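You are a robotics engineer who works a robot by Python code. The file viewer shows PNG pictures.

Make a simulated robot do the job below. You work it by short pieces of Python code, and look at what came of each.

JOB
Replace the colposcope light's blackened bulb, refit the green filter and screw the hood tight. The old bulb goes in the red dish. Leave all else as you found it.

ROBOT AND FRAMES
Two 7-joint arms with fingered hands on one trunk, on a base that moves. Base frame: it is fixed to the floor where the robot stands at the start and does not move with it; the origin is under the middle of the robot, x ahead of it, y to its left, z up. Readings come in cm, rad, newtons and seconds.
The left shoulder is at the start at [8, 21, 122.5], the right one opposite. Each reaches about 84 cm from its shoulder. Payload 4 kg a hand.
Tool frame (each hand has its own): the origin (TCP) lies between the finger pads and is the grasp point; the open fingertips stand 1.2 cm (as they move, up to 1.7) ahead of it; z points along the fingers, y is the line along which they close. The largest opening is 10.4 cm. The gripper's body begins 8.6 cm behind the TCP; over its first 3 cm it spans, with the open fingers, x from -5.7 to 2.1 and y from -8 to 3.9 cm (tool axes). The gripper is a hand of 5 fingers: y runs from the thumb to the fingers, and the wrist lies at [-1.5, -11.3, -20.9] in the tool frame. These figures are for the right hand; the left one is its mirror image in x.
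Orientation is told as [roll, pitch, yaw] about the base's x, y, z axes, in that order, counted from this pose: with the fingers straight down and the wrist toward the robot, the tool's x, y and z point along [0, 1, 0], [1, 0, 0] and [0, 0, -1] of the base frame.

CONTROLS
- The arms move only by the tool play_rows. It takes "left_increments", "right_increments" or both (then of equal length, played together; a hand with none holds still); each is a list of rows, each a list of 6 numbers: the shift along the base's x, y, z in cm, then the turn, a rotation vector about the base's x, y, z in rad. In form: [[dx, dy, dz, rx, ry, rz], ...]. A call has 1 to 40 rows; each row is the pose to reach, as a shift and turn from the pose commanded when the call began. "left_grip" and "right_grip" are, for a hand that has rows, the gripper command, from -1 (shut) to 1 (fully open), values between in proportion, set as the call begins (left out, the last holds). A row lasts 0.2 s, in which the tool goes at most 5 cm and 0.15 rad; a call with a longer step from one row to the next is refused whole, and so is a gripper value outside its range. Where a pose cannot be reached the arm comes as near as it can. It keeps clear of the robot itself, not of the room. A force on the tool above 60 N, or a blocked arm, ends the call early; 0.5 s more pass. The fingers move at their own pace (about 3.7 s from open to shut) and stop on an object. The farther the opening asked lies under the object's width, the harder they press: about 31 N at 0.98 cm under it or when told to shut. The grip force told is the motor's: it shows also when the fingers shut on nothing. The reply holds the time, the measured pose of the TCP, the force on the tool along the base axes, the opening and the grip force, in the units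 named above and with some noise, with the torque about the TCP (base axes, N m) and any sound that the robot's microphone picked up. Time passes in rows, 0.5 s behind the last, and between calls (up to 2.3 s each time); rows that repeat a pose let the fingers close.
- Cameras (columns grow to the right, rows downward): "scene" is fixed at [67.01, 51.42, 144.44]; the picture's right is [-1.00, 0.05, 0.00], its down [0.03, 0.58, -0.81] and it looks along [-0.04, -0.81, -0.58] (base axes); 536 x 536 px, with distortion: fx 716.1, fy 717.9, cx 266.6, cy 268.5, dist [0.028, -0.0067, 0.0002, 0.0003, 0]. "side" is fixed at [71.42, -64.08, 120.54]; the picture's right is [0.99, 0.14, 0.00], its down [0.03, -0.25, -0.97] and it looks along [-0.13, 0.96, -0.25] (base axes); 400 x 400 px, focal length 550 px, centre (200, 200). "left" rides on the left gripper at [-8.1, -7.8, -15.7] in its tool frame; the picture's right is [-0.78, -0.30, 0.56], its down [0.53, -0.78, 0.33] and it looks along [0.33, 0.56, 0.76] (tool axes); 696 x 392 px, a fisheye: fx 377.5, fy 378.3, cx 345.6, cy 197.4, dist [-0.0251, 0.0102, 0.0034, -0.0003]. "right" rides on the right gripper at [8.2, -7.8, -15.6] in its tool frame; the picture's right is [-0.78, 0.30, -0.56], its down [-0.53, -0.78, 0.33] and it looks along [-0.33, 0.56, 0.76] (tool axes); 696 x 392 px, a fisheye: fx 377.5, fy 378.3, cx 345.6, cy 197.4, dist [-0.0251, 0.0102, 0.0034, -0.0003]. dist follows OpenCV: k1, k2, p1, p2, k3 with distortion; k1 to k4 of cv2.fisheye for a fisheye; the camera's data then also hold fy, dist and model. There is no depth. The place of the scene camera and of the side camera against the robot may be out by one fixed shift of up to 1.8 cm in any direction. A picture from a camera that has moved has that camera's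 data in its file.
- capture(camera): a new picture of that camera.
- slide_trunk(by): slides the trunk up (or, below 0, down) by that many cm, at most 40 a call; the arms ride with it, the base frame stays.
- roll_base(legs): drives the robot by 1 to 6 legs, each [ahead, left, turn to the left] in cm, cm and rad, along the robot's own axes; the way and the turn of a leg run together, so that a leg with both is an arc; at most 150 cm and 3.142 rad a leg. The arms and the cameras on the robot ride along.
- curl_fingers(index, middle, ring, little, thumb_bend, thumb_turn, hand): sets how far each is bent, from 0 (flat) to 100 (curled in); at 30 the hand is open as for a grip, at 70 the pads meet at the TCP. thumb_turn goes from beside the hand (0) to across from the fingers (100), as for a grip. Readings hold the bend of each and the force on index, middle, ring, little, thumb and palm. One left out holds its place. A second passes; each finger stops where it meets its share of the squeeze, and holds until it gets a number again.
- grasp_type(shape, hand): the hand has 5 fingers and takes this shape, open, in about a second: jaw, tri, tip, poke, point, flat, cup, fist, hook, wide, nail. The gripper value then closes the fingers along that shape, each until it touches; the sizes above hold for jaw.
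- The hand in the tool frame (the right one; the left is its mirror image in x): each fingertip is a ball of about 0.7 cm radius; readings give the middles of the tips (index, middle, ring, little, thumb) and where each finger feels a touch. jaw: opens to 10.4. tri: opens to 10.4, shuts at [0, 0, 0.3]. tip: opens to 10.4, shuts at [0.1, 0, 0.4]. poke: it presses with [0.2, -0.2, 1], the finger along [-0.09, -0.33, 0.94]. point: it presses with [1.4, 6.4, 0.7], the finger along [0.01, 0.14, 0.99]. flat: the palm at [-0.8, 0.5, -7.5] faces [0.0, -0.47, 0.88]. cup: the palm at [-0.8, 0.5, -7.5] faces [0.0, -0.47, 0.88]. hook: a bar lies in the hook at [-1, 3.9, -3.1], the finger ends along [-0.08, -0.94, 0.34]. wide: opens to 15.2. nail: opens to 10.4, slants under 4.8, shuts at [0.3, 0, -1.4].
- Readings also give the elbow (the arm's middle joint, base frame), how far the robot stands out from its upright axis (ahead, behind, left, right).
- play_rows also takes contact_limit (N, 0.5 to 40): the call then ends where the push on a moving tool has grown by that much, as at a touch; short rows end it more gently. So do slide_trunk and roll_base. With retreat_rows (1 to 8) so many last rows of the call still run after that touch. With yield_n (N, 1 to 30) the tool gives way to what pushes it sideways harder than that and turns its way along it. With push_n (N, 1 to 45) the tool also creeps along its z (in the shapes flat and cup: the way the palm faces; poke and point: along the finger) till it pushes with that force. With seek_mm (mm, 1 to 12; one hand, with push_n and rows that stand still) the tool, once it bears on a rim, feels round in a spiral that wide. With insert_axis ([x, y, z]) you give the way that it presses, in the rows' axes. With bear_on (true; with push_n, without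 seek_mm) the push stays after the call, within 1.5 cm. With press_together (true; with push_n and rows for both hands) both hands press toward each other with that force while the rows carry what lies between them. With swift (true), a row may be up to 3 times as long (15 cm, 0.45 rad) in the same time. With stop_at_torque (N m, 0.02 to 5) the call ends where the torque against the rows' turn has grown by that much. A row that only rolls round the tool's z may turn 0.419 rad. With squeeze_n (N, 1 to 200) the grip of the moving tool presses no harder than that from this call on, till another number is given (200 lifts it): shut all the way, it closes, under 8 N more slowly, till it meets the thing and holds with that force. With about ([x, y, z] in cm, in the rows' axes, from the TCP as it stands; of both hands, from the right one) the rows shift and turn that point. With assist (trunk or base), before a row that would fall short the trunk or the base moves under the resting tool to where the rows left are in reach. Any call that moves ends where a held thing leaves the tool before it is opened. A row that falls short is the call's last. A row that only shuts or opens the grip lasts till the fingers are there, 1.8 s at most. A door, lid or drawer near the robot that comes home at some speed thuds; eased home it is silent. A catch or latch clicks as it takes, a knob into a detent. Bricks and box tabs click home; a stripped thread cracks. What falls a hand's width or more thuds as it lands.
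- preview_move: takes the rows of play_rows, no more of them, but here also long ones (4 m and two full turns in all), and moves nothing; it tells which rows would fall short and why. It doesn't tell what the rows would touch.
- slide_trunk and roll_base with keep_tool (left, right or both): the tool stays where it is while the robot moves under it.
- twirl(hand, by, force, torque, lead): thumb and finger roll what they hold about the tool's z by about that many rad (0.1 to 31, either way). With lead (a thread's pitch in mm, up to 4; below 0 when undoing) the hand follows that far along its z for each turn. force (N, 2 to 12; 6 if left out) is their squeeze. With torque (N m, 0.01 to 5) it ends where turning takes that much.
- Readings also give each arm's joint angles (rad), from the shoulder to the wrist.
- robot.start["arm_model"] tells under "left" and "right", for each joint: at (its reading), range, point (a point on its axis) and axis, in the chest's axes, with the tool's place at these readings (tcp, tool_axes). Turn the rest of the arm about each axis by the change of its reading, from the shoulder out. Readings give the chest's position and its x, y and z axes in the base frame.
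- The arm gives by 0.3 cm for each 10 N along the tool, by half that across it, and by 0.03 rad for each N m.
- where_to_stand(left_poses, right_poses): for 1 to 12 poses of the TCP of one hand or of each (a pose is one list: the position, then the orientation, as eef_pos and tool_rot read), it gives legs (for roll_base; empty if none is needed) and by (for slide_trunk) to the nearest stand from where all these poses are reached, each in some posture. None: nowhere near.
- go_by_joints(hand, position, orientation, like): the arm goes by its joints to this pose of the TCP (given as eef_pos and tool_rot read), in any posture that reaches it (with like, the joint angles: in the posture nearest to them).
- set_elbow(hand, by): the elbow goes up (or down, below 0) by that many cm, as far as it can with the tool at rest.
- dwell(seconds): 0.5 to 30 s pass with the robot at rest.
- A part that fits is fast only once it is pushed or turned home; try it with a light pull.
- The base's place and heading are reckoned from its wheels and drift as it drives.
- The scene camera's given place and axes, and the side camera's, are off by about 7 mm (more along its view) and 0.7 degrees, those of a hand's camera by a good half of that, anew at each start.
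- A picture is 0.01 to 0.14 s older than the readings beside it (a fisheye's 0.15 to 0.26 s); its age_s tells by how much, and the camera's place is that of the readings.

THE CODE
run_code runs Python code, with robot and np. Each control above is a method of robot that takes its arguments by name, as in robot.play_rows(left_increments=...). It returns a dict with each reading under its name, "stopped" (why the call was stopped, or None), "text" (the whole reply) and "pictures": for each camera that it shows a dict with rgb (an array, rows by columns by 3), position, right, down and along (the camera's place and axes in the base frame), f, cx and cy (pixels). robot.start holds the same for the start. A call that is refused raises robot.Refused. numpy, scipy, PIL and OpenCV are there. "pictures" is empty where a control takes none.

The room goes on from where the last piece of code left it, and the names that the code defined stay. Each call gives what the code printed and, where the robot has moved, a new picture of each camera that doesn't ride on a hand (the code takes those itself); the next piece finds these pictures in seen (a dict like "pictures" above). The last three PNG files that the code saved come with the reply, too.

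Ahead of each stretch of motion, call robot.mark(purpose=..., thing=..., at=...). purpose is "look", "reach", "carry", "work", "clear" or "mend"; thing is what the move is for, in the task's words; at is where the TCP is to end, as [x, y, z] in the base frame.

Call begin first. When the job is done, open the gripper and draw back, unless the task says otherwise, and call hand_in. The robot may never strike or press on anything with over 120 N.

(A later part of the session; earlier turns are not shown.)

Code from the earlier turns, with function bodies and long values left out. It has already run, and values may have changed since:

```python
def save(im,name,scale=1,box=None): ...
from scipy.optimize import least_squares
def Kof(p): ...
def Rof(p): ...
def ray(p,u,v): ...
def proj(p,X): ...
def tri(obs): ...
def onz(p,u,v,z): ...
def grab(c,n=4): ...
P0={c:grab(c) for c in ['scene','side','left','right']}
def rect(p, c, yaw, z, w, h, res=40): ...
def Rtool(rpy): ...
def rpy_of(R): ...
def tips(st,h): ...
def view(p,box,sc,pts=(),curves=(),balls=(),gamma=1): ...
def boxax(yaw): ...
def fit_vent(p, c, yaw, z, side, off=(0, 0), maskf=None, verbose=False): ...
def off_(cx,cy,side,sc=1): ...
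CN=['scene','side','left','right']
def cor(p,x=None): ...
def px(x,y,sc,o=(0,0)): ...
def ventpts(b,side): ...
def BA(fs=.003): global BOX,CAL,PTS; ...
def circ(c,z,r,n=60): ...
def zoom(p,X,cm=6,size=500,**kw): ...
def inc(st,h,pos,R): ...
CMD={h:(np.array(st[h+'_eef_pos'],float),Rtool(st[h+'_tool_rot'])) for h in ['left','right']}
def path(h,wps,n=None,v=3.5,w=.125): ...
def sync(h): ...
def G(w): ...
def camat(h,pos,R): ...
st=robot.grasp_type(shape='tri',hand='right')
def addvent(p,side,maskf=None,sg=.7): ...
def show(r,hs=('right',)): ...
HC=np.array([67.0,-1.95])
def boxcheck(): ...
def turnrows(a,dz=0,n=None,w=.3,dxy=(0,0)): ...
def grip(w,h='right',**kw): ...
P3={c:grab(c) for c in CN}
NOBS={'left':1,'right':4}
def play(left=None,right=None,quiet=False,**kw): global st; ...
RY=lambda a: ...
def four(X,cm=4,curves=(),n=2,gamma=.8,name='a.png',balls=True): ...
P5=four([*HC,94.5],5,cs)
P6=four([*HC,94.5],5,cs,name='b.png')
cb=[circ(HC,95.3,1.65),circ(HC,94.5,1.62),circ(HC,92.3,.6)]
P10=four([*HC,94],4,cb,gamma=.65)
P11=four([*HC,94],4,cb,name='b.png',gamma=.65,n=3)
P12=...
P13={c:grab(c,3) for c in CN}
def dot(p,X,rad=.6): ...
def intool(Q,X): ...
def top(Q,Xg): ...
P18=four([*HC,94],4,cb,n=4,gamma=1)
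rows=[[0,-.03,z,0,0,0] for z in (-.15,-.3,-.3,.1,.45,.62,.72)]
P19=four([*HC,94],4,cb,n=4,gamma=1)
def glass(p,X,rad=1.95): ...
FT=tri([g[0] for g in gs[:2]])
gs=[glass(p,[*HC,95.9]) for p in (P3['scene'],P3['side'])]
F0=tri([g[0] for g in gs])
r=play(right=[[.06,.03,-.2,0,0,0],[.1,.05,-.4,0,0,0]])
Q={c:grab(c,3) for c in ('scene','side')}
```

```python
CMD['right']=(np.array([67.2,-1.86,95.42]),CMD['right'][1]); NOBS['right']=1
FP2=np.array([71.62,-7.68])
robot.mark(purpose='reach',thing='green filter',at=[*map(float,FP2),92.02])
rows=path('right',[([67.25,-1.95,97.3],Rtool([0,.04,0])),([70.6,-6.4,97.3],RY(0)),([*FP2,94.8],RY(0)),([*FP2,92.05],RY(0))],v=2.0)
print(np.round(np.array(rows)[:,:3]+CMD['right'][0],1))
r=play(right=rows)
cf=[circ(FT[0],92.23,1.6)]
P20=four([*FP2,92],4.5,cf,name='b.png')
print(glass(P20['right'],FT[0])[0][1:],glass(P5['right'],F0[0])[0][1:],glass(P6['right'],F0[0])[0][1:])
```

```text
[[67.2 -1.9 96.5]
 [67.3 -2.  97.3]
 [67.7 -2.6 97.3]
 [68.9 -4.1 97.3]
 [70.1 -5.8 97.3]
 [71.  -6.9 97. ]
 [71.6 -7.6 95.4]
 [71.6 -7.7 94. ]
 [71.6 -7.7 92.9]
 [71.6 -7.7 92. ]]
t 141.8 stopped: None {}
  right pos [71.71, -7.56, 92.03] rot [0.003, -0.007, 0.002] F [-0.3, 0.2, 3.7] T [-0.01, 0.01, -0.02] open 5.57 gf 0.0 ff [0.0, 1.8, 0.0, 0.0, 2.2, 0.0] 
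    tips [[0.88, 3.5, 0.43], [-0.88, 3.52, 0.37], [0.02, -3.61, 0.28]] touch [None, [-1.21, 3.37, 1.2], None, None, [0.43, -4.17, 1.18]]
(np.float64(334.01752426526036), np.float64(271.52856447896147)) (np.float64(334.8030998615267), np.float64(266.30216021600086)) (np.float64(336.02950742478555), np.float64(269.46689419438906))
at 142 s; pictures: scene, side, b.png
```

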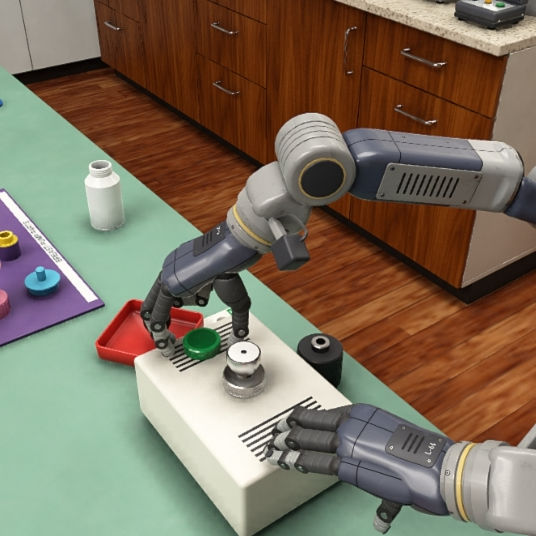

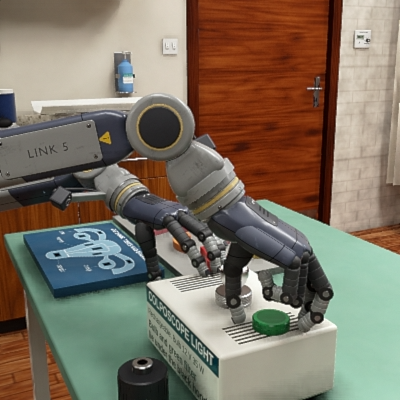

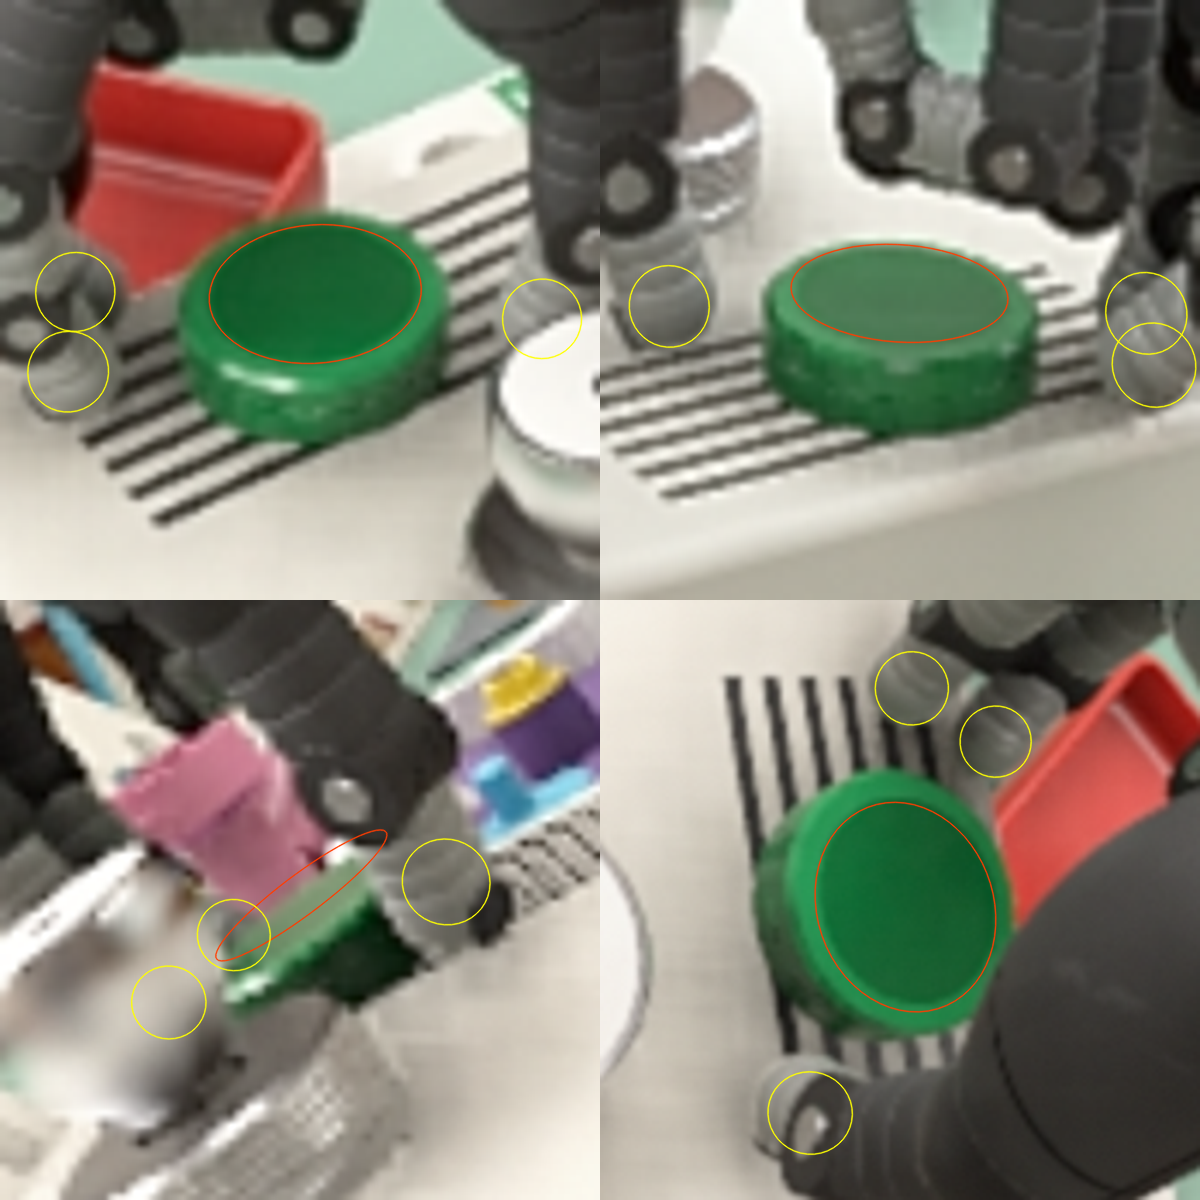

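```python
r=play(right=[[-.08,-.07,.1,0,0,0],[-.08,-.07,.08,0,0,0],[-.08,-.07,.04,0,0,0],[-.08,-.07,.04,0,0,0]],right_grip=G(1.8),squeeze_n=12)
P21=four([*FP2,92],4.5,cf,name='b.png'); print(glass(P21['right'],FT[0])[0][1:])
ff=st['right_finger forces']
if ff[4]>6 and min(ff[:2])>2 and 3.0<st['right_opening']<3.9:
    c=CMD['right'][0]; tgt=np.array([67.08,-1.93])
    robot.mark(purpose='carry',thing='green filter',at=[*map(float,tgt),97.0])
    rows=path('right',[([c[0],c[1],95],RY(0)),([70.6,-6.4,97.7],RY(0)),([*tgt,97.7],RY(0)),([*tgt,97.0],RY(0))],v=2.0)
    print(np.round(np.array(rows)[:,:3]+CMD['right'][0],1))
    r=play(right=rows)
    P22=four([*HC,95.5],4.5,[circ([67.06,-1.92],97.25,1.6),circ([67.06,-1.92],96,2.05)],n=3)
    gs=[glass(P22[c],[*HC,97.25]) for c in ('scene','side','right')]; print([g[1:] for g in gs],gs[2][0][1:]); print(tri([g[0] for g in gs[:2]]),tri([gs[0][0],gs[2][0]]))
```

```text
t 143.2 stopped: None {}
  right pos [71.64, -7.73, 91.99] rot [0.002, -0.006, 0.001] F [0.5, -0.3, 2.0] T [-0.02, 0.03, -0.03] open 3.51 gf 8.4 ff [3.6, 4.8, 0.1, 0.0, 9.7, 0.0] 
    tips [[0.86, 2.17, 0.37], [-0.92, 2.29, 0.42], [-0.01, -2.73, 0.17]] touch [[0.57, 1.69, 0.35], [-0.77, 1.77, 0.48], None, None, [0.0, -2.26, 0.45]]
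(np.float64(333.235312720481), np.float64(272.58875716167853))
[[71.6 -7.7 92.8]
 [71.6 -7.7 93.9]
 [71.6 -7.7 95.2]
 [71.2 -7.2 96.8]
 [70.6 -6.3 97.7]
 [69.5 -5.  97.7]
 [68.3 -3.4 97.7]
 [67.4 -2.3 97.7]
 [67.1 -1.9 97.7]
 [67.1 -1.9 97. ]]
t 145.7 stopped: None {}
  right pos [66.92, -1.95, 97.02] rot [0.002, -0.006, 0.001] F [-0.6, 0.2, 0.1] T [0.0, 0.04, 0.02] open 3.43 gf 8.4 ff [3.6, 4.2, 0.0, 0.0, 7.8, 0.0] 
    tips [[0.86, 2.17, 0.37], [-0.92, 2.29, 0.42], [0.13, -2.75, 0.29]] touch [[0.67, 1.7, 0.45], [-0.76, 1.8, 0.32], None, None, [-0.05, -2.17, 0.25]]
[(array([66.769, -2.183, 97.25 ]), np.float64(1.7365399649616946)), (array([66.91 , -2.133, 97.25 ]), np.float64(1.6688041936519502)), (array([66.938, -2.036, 97.25 ]), np.float64(1.5793562160570107))] (np.float64(333.01564740036827), np.float64(272.4426419547848))
(array([66.84, -2.16, 97.26]), [0.07, 0.07]) (array([66.78, -1.88, 97.53]), [0.02, 0.02])
at 146 s; pictures: scene, side, b.png, a.png
```

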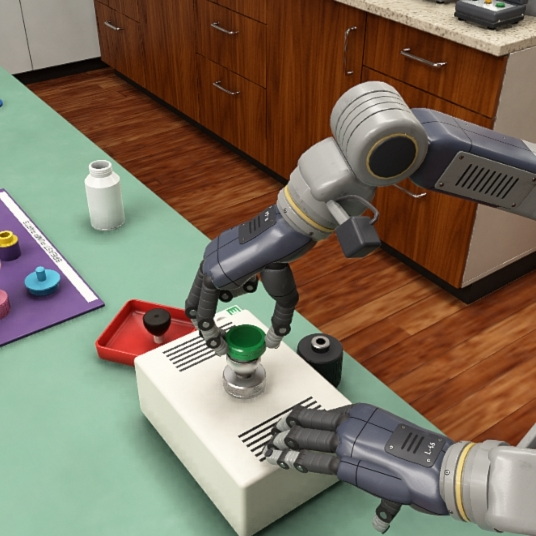

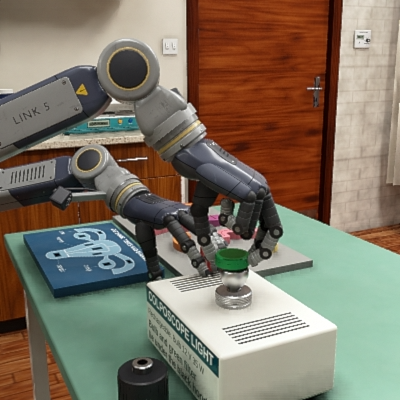

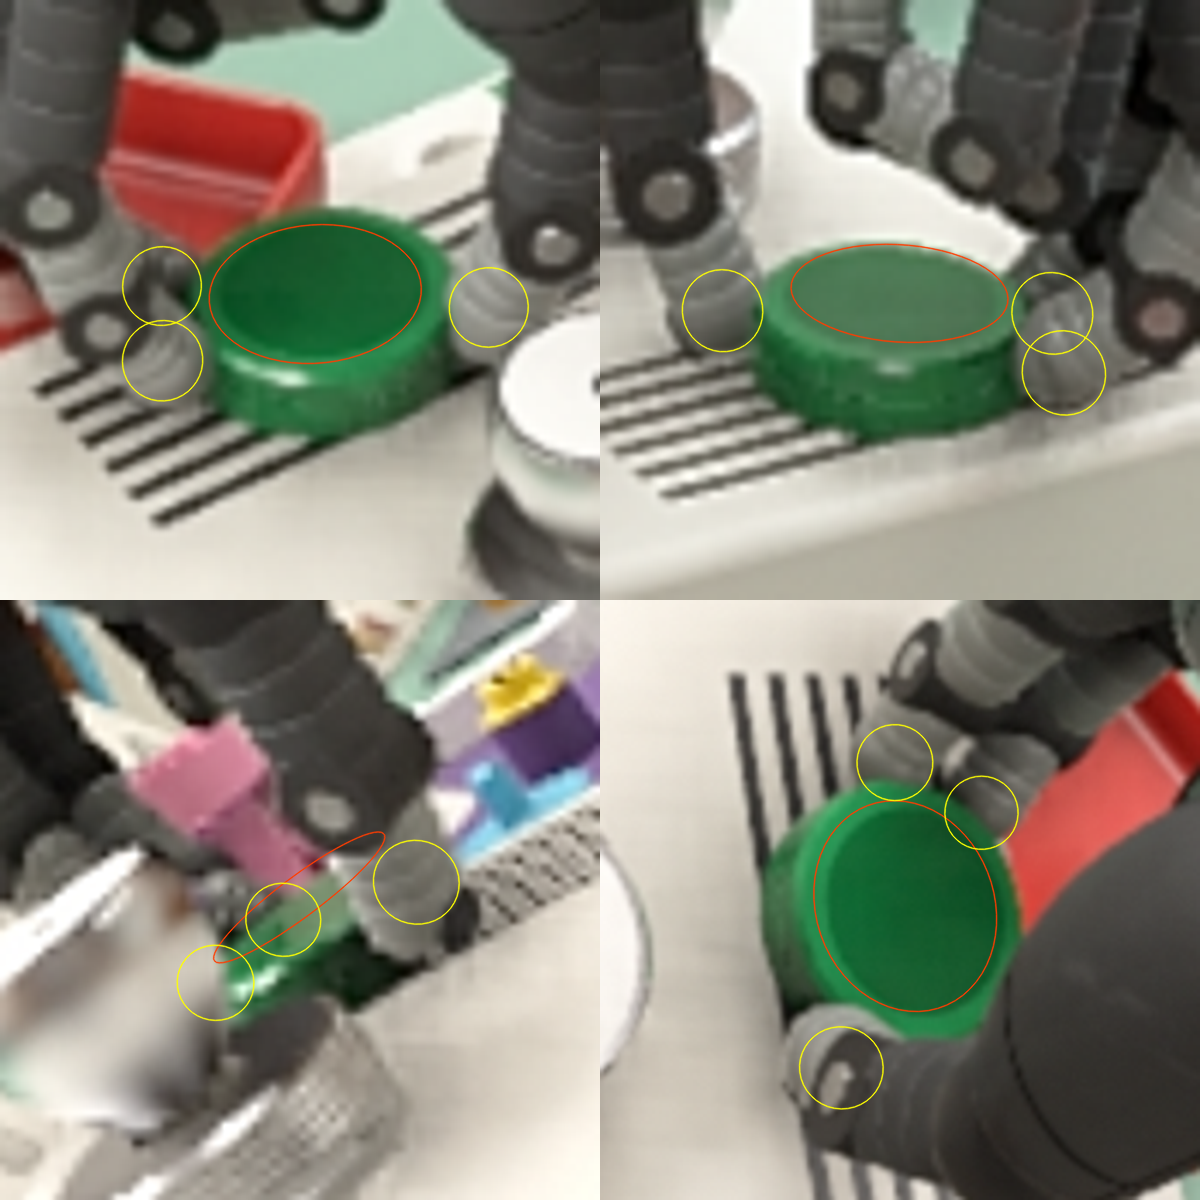

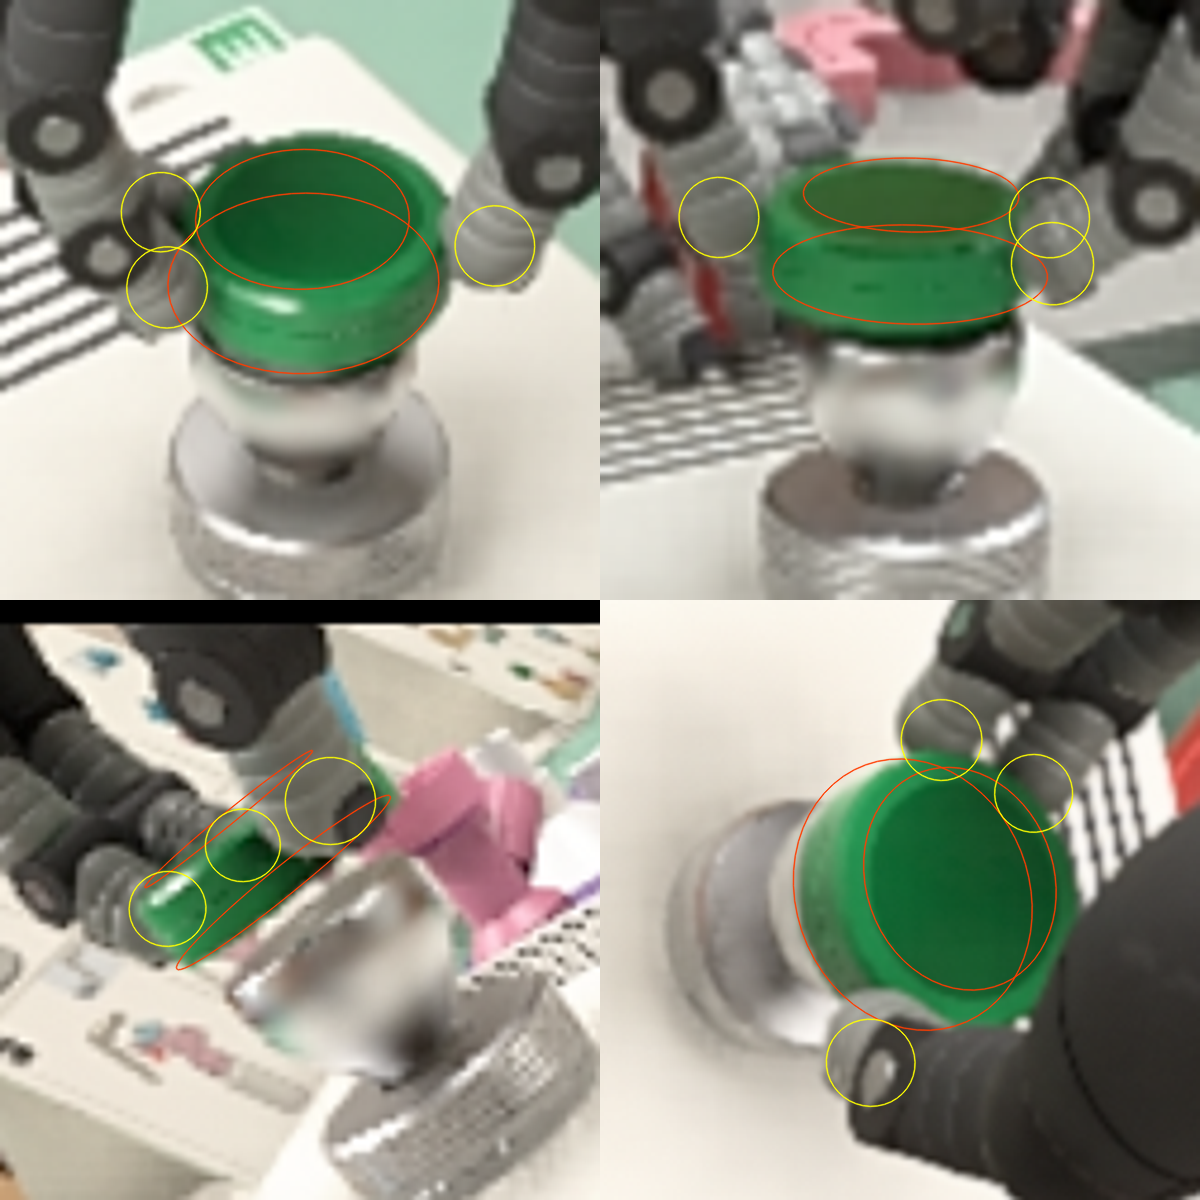

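```python
cand=np.array([66.8,-2.1]); zc=97.22
cv=[circ(cand,zc,1.595),circ(cand,zc-1.22,2.02),circ([67.06,-1.92],95.3,1.66),circ(HC+[.02,0],92.5,2.1)]
a=[zoom(cor(P22[c]),[*HC,96],3,600,curves=cv,gamma=.7) for c in CN]
save(np.vstack([np.hstack(a[:2]),np.hstack(a[2:])]),'a.png')
```

```text
at 146 s; pictures: a.png
```

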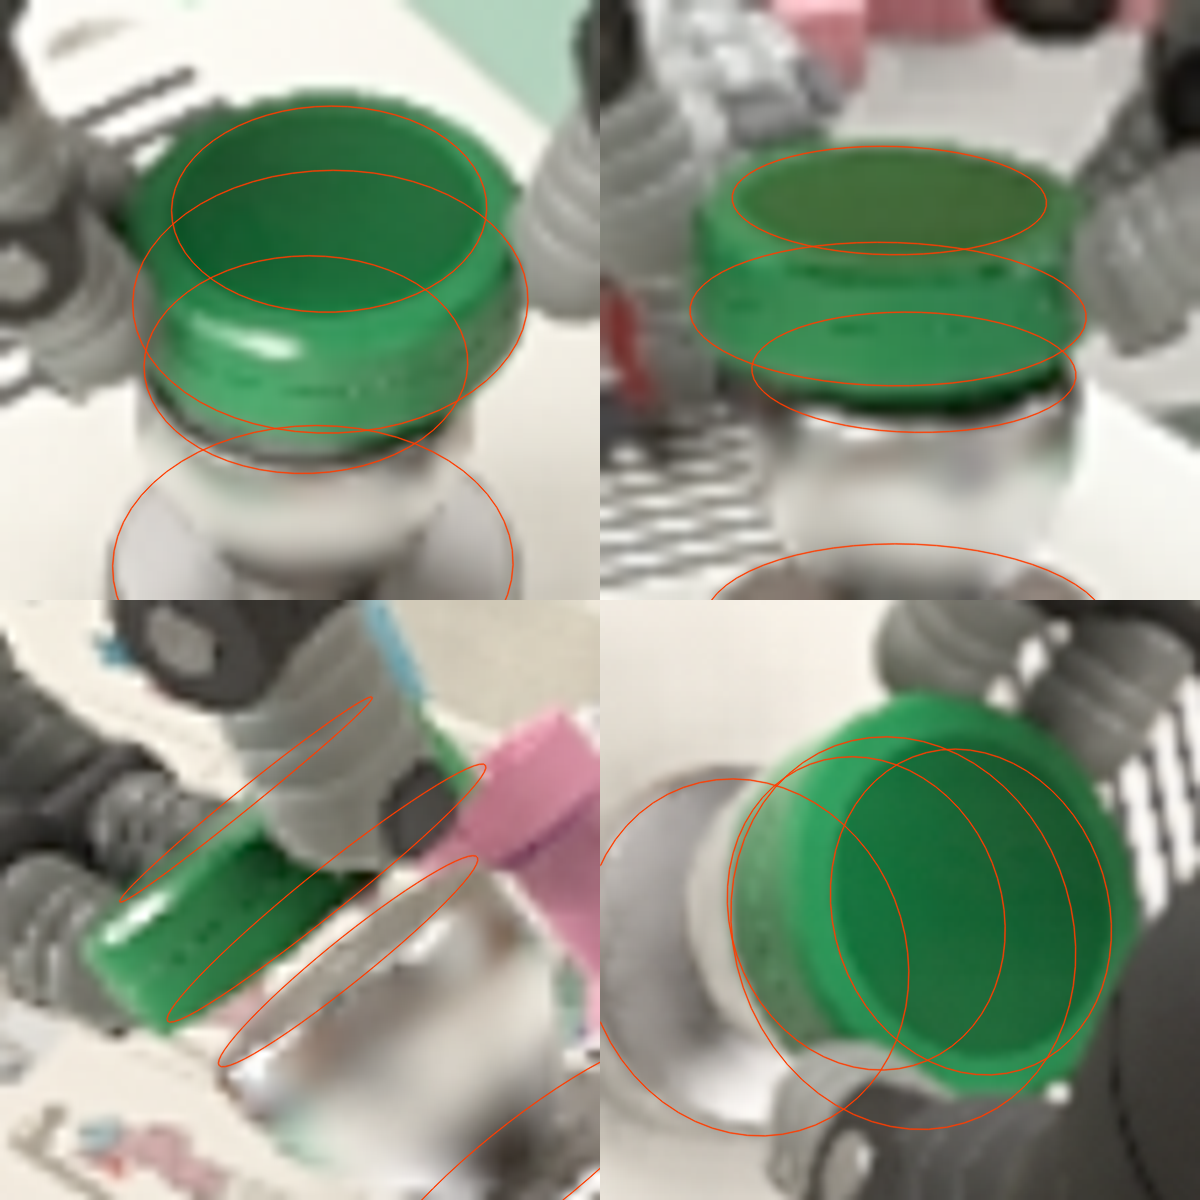

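```python
robot.mark(purpose='work',thing='green filter (refit)',at=[67.2,-1.8,95.7])
rows=[[.16,.11,-.08,0,0,0],[.25,.17,-.25,0,0,0]]+[[.25,.17,-z,0,0,0] for z in (.45,.65,.85,1.05,1.22,1.36,1.46)]
r=play(right=rows,contact_limit=7)
cv=[circ(F0[0],95.96,1.595),circ(F0[0],94.74,2.02)]
P23=four([*HC,94.5],4,cv,n=3)
gs=[glass(P23[c],[*HC,95.96]) for c in ('scene','side','right')]; print([g[1:] for g in gs],gs[2][0][1:]); print(tri([g[0] for g in gs[:2]]))
```

```text
t 148.0 stopped: None {}
  right pos [67.28, -1.77, 95.6] rot [0.001, -0.005, 0.002] F [-1.5, 0.8, 4.4] T [0.01, 0.07, -0.01] open 3.38 gf 11.7 ff [4.6, 5.7, 0.0, 0.1, 11.6, 0.0] 
    tips [[0.96, 2.09, 0.44], [-0.92, 2.29, 0.42], [0.06, -2.71, 0.28]] touch [[0.56, 1.66, 0.38], [-0.85, 1.8, 0.43], None, None, [-0.05, -2.29, 0.26]]
[(array([67.126, -2.152, 95.96 ]), np.float64(1.783846939284609)), (array([67.102, -1.906, 95.96 ]), np.float64(1.6266620112675712)), (array([67.185, -1.989, 95.96 ]), np.float64(1.5862642050489655))] (np.float64(334.08663862341604), np.float64(272.9734161875068))
(array([67.12, -2.08, 96.03]), [0.01, 0.01])
at 148 s; pictures: scene, side, a.png
```

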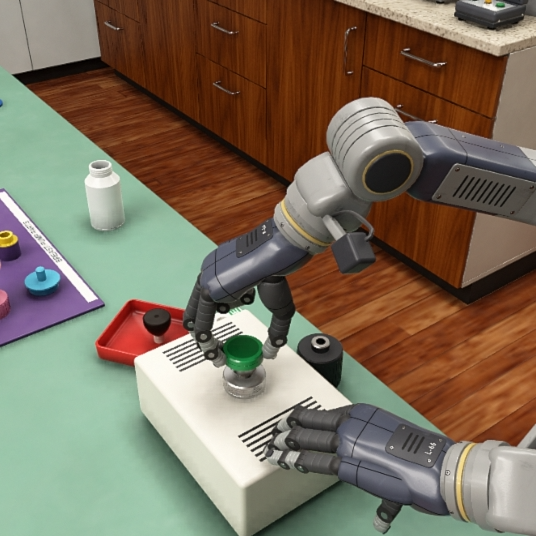

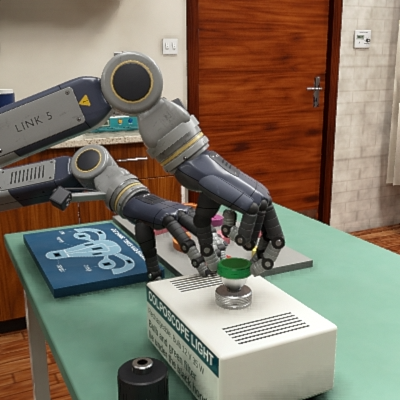

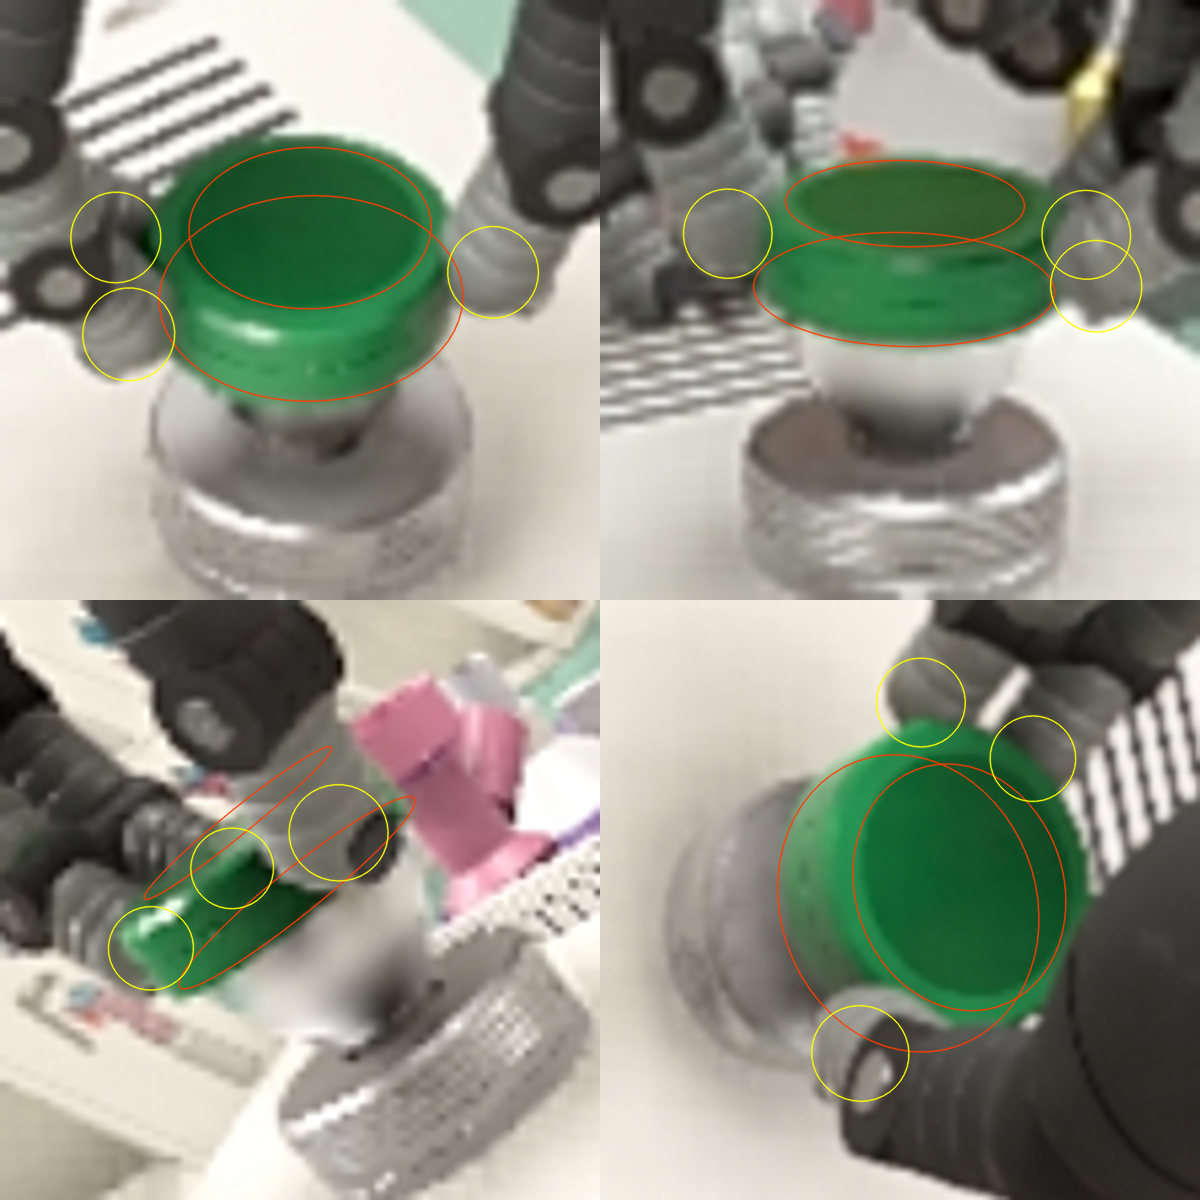

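```python
r=play(right=[[-.08,-.01,.06,0,0,0],[-.16,-.02,.06,0,0,0]])
robot.mark(purpose='clear',thing='green filter',at=[67.1,-1.8,98.5])
grip(7.0)
def filt():
    Q={c:grab(c,3) for c in ('scene','side')}; gs=[glass(Q[c],[*HC,95.96]) for c in Q]; print('filter',[g[1:] for g in gs],tri([g[0] for g in gs])); return Q
Q=filt()
hh=tri([(cor(P13[c]),*dot(P13[c],[58.0,-12.15,87.9],.8)) for c in ('scene','side')]); print('hood port',hh)
h0=tri([(cor(P0[c]),*dot(P0[c],[*HC,97.2],.8)) for c in ('scene','side')]); print('hood port at start',h0)
print(tips(st,'left'))
```

```text
t 148.7 stopped: None {}
  right pos [67.4, -1.82, 95.67] rot [0.001, -0.007, 0.002] F [0.2, 0.4, 4.0] T [-0.03, 0.03, 0.02] open 3.37 gf 12.2 ff [5.4, 6.0, 0.1, 0.1, 11.4, 0.0] 
    tips [[0.96, 2.09, 0.44], [-0.92, 2.29, 0.42], [0.06, -2.71, 0.28]] touch [[0.63, 1.74, 0.47], [-0.79, 1.82, 0.45], None, None, [-0.06, -2.17, 0.32]]
t 150.6 stopped: None {'left_mean force': [0.92, -0.73, 4.16], 'right_mean force': [0.17, -0.02, 0.32]}
  right pos [67.4, -1.84, 95.65] rot [0.002, -0.005, 0.002] F [0.8, 0.3, 0.2] T [-0.01, 0.04, 0.0] open 6.88 gf 0.1 ff [0.1, 0.0, 0.0, 0.0, 0.1, 0.0] 
    tips [[0.83, 4.24, 0.37], [-0.88, 4.16, 0.47], [0.03, -4.32, 0.23]] touch None
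filter [(array([66.976, -2.095, 95.96 ]), np.float64(1.7304426874195895)), (array([67.167, -1.84 , 95.96 ]), np.float64(1.6941939410753377))] (array([67.08, -2.01, 96.03]), [0.1, 0.1])
hood port (array([ 58.07, -11.86,  88.02]), [0.03, 0.03])
hood port at start (array([66.87, -2.43, 97.  ]), [0.15, 0.15])
[[62.489  5.615 91.219]
 [64.081  6.628 91.696]
 [64.875  8.106 92.073]
 [64.805 10.034 93.544]
 [54.859 11.589 85.964]]
at 151 s; pictures: scene, side
```

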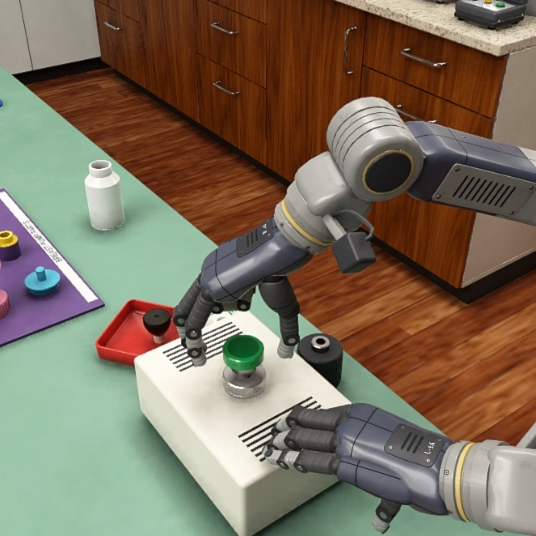

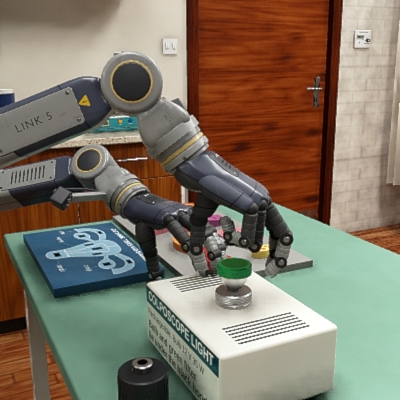

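```python
CMD['right']=(np.array([67.25,-1.82,95.62]),RY(0)); NOBS['right']=2
robot.mark(purpose='reach',thing='hood',at=[58.0,-12.1,85.7])
rows=path('right',[([67.1,-2.0,98],RY(0)),([61,-8.8,97.7],RY(-.35)),([58,-12.1,92.5],RY(-.58)),([58,-12.1,85.7],RY(-.6))],v=2.8)
print(np.round(np.array(rows)[:,:3]+CMD['right'][0],1))
t=robot.preview_move(right_increments=rows)['text'];print(t)
if t.startswith('every'): r=play(right=rows,right_grip=G(7.3))
Q=filt()
P24=four([58,-12.1,85.5],5,[circ([58,-12.1],87.0,2.6),circ([58,-12.1],88,1.05)],name='b.png')
a=[zoom(cor(X[c]),[*HC,94],3.8,600,curves=cv) for X in (P24,P3) for c in CN[:3]]
save(np.vstack([np.hstack(a[:3]),np.hstack(a[3:])]),'a.png')
```

```text
[[ 67.2  -1.9  97.1]
 [ 67.1  -2.   98. ]
 [ 66.4  -2.8  98. ]
 [ 64.8  -4.5  97.9]
 [ 62.8  -6.8  97.8]
 [ 61.1  -8.7  97.7]
 [ 59.7 -10.2  96.7]
 [ 58.5 -11.6  94.5]
 [ 58.  -12.1  92.3]
 [ 58.  -12.1  90.4]
 [ 58.  -12.1  88.5]
 [ 58.  -12.1  86.9]
 [ 58.  -12.1  85.7]]
every row is in reach
right fingertips at the last pose, as now bent (base frame): [[61.9, -13.7, 85.2], [60.9, -15.1, 85.2], [55.9, -13.7, 91.1], [55.1, -14.5, 91.8], [54.3, -9.6, 85.2]]
t 154.4 stopped: None {}
  right pos [57.93, -12.2, 85.53] rot [0.004, -0.007, -0.602] F [0.6, -0.3, -0.2] T [0.01, 0.03, 0.02] open 7.25 gf 0.0 ff [0.1, 0.0, 0.0, 0.0, 0.0, 0.0] 
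    tips [[0.93, 4.26, 0.44], [-0.88, 4.25, 0.47], [0.04, -4.51, 0.3]] touch None
filter [(array([67.08 , -1.966, 95.96 ]), np.float64(1.5934543486290538)), (array([67.104, -1.987, 95.96 ]), np.float64(1.5848821876704469))] (array([67.09, -1.97, 95.95]), [0.01, 0.01])
at 154 s; pictures: scene, side, b.png, a.png
```

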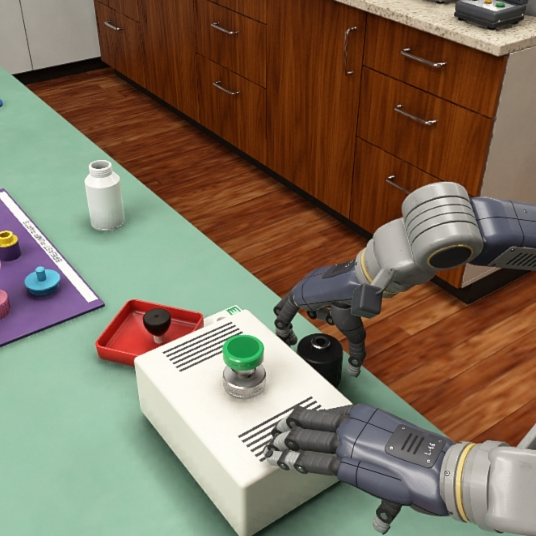

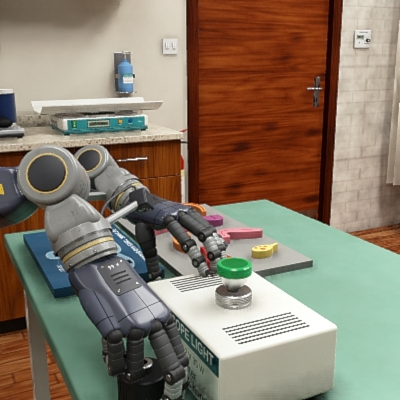

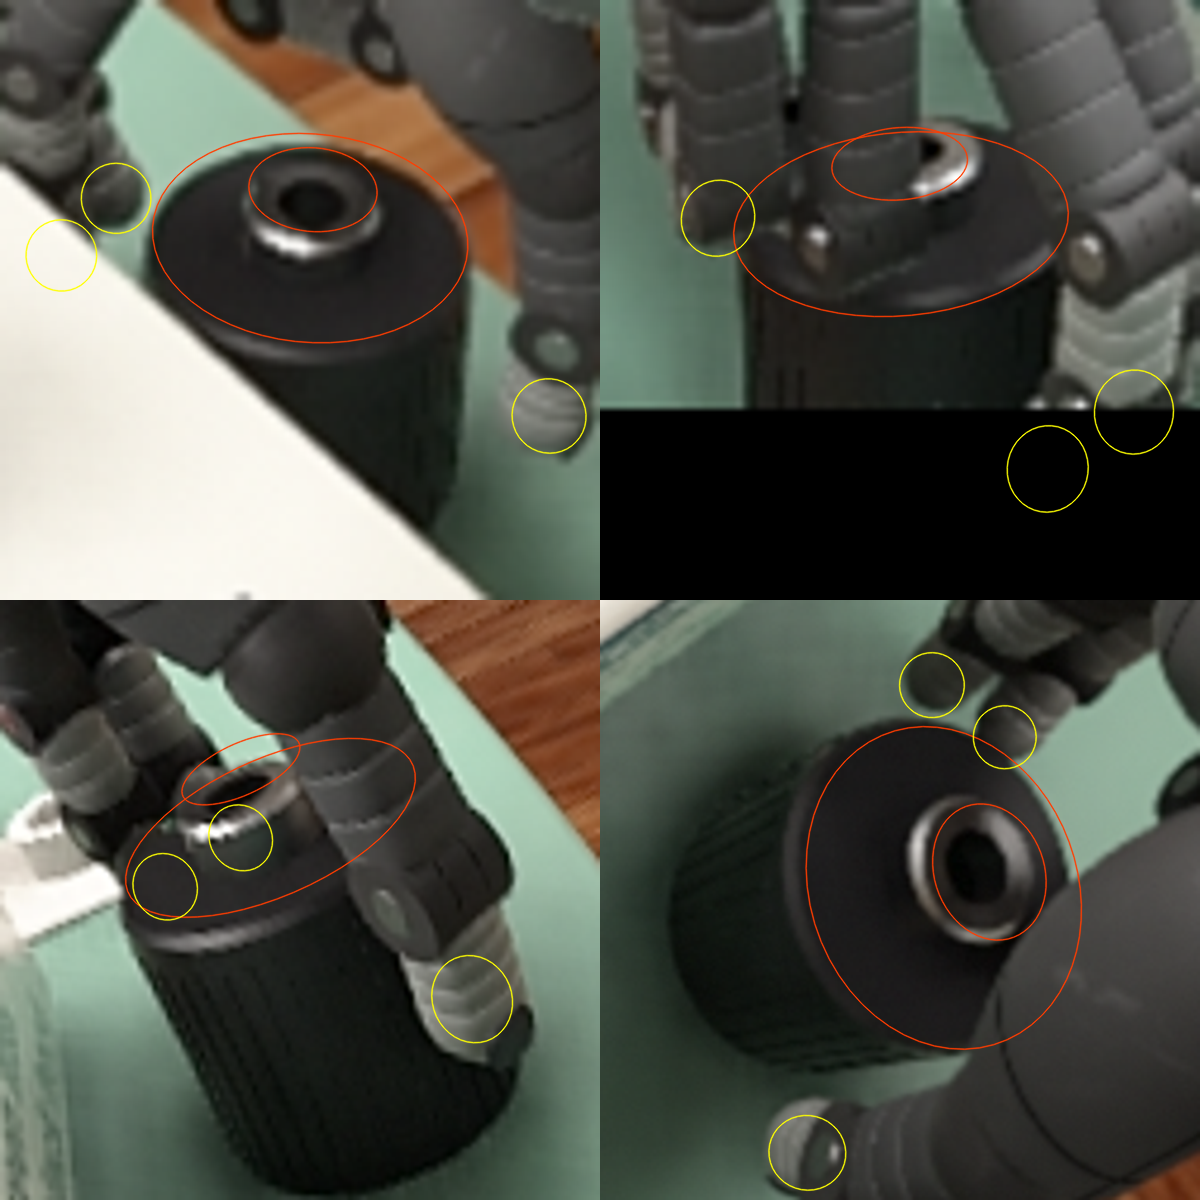

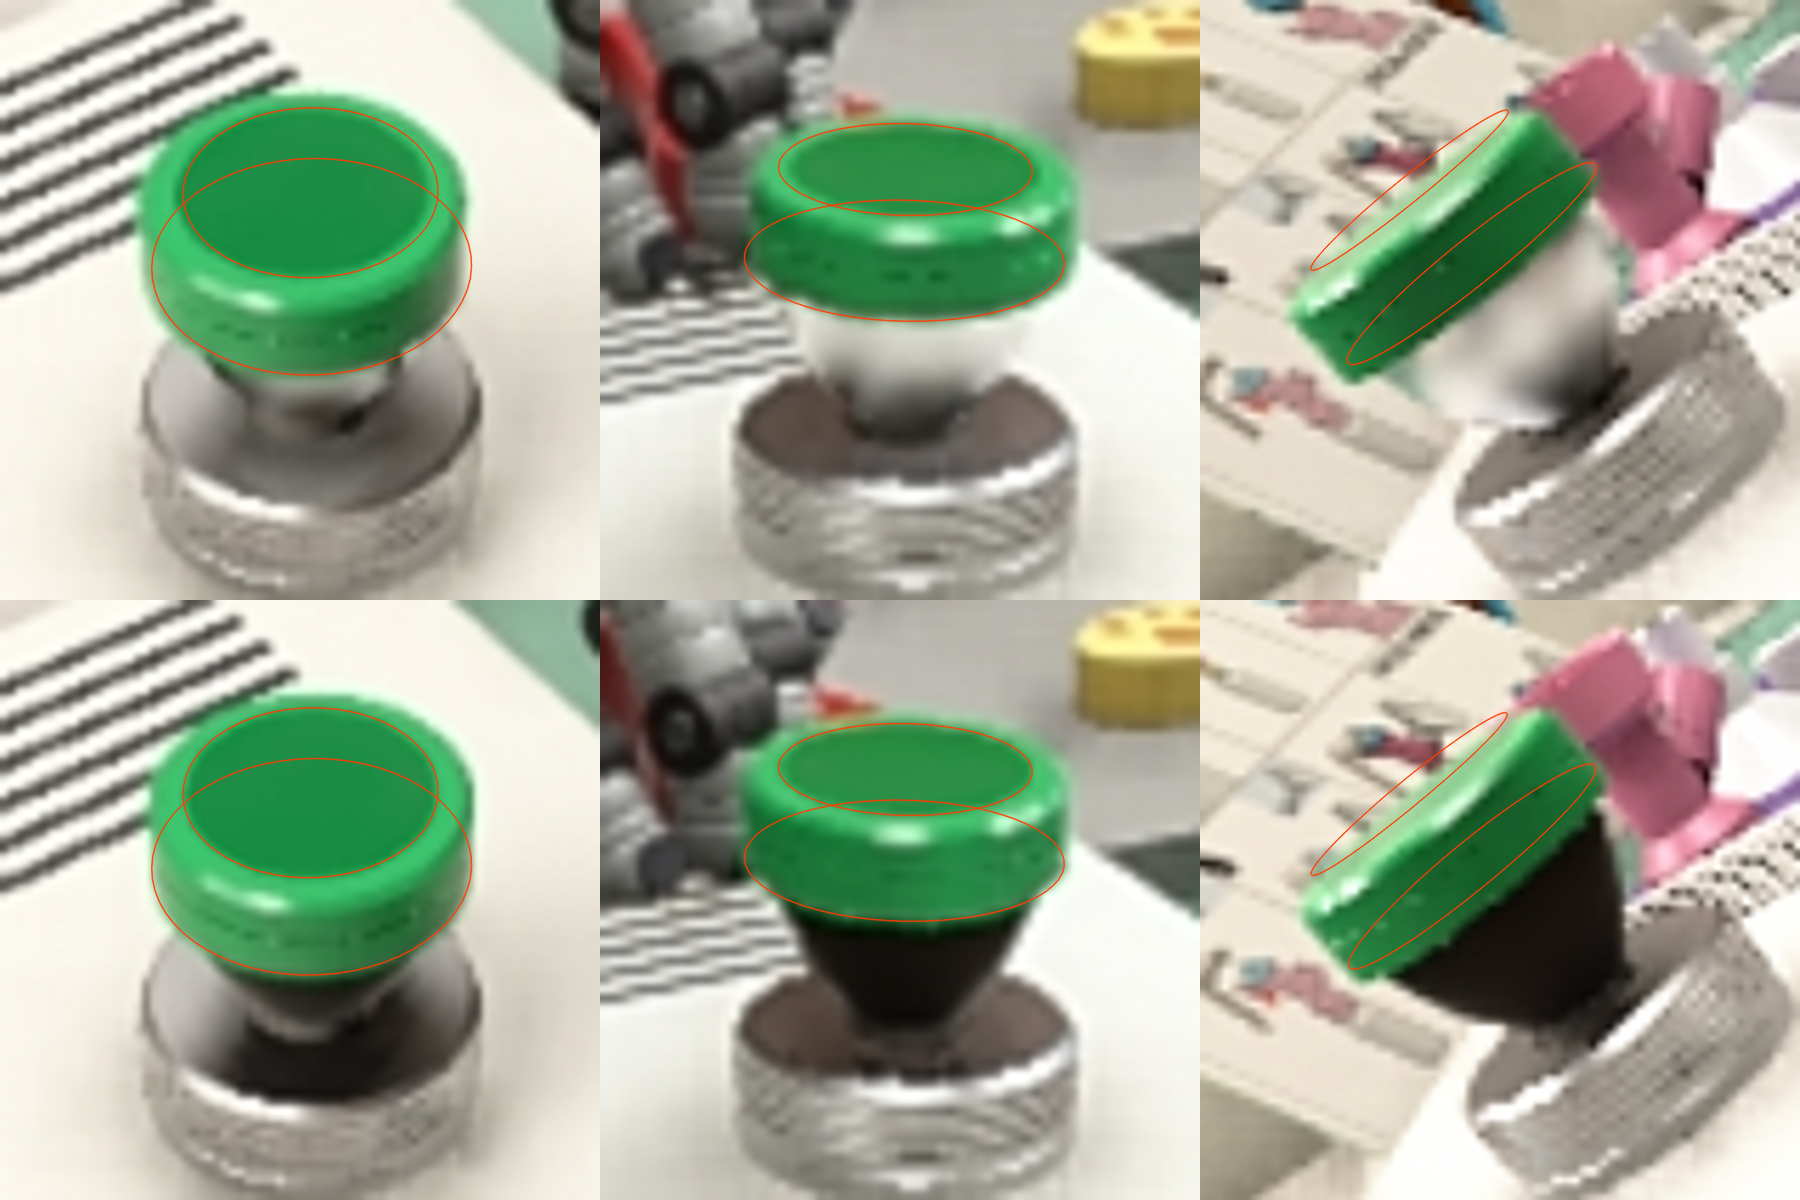

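```python
r=play(right=[[.1,.2,.1,0,0,0]]*5,right_grip=G(3.4),squeeze_n=200)
ff=st['right_finger forces']
if ff[4]>10 and min(ff[:2])>4 and 3.7<st['right_opening']<4.6:
    c=CMD['right'][0]; tgt=np.array([67.15,-1.97]); mid=tgt*.45+c[:2]*.55
    robot.mark(purpose='carry',thing='hood',at=[*map(float,tgt),100.3])
    rows=path('right',[([c[0],c[1],95.5],RY(-.3)),([*mid,101.2],RY(.5)),([*tgt,101.3],RY(1.25)),([*tgt,100.3],RY(1.35))],w=.14)
    print(np.round(np.array(rows)[:,:3]+CMD['right'][0],1))
    lrows=[[0,0,-min(.75,.08*(i+1)),0,0,0] for i in range(len(rows))]
    t=robot.preview_move(right_increments=rows,left_increments=lrows)['text'];print(t)
    if t.startswith('every'):
        r=play(right=rows,left=lrows)
        def hoodc(c,zb): return [circ(c,zb+.1,2.62),circ(c,zb+4.75,2.6),circ(c,zb+5.8,1.05)]
        P25=four([*HC,97],5.5,hoodc(HC,96.65),n=4,balls=False)
```

```text
t 155.9 stopped: None {'left_mean force': [0.27, -0.49, 4.85], 'right_mean force': [0.08, -0.19, -0.29]}
  right pos [57.99, -11.91, 85.54] rot [0.004, -0.007, -0.602] F [-0.1, -0.1, 0.9] T [-0.01, 0.0, -0.01] open 3.9 gf 22.8 ff [14.0, 14.0, 0.0, 0.1, 27.9, 0.0] 
    tips [[0.96, 3.05, 0.44], [-0.91, 2.85, 0.37], [-0.05, -3.12, 0.3]] touch [[0.89, 2.61, 0.38], [-0.71, 2.47, 0.44], None, None, [-0.01, -2.65, 0.3]]
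[[ 58.1 -11.9  87.4]
 [ 58.1 -11.9  89.5]
 [ 58.1 -11.9  91.8]
 [ 58.1 -11.9  94. ]
 [ 58.1 -11.9  95.7]
 [ 58.2 -11.7  96.9]
 [ 58.7 -11.2  98.2]
 [ 59.3 -10.5  99.3]
 [ 60.2  -9.6 100.2]
 [ 61.1  -8.6 100.8]
 [ 61.9  -7.7 101.2]
 [ 62.7  -6.8 101.2]
 [ 63.8  -5.7 101.2]
 [ 64.8  -4.5 101.3]
 [ 65.8  -3.5 101.3]
 [ 66.5  -2.7 101.3]
 [ 67.   -2.2 101.3]
 [ 67.1  -2.  101.3]
 [ 67.2  -2.  101. ]
 [ 67.2  -2.  100.3]]
every row is in reach
left fingertips at the last pose, as now bent (base frame): [[62.4, 5.7, 90.1], [64.0, 6.7, 90.6], [64.8, 8.1, 91.0], [64.7, 10.0, 92.6], [54.7, 11.6, 85.0]]
right fingertips at the last pose, as now bent (base frame): [[66.8, 1.3, 99.9], [68.6, 0.8, 99.9], [69.4, -3.1, 106.4], [70.4, -3.5, 107.0], [66.4, -4.9, 99.9]]
t 160.4 stopped: None {}
  left pos [58.98, 8.58, 88.93] rot [0.002, -0.537, -0.593] F [-3.9, 0.9, 9.9] T [-0.32, -0.4, -0.06] open 10.13 gf 0.1 ff [10.5, 0.1, 0.0, 0.0, 0.1, 0.1] 
    tips [[-0.54, 5.24, 0.42], [1.09, 5.93, 0.37], [0.04, -5.96, 0.19]] touch [[-0.66, 5.03, 0.76], None, None, None, None]
  right pos [67.14, -2.07, 100.26] rot [0.005, -0.008, 1.351] F [0.0, -0.2, 0.5] T [-0.01, 0.02, 0.01] open 4.11 gf 22.3 ff [11.5, 11.0, 0.0, 0.1, 22.4, 0.1] 
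    tips [[0.88, 2.93, 0.35], [-0.91, 2.81, 0.39], [-0.12, -3.22, 0.36]] touch [[0.78, 2.44, 0.37], [-0.79, 2.41, 0.41], None, None, [-0.02, -2.69, 0.3]]
at 160 s; pictures: scene, side, a.png
```

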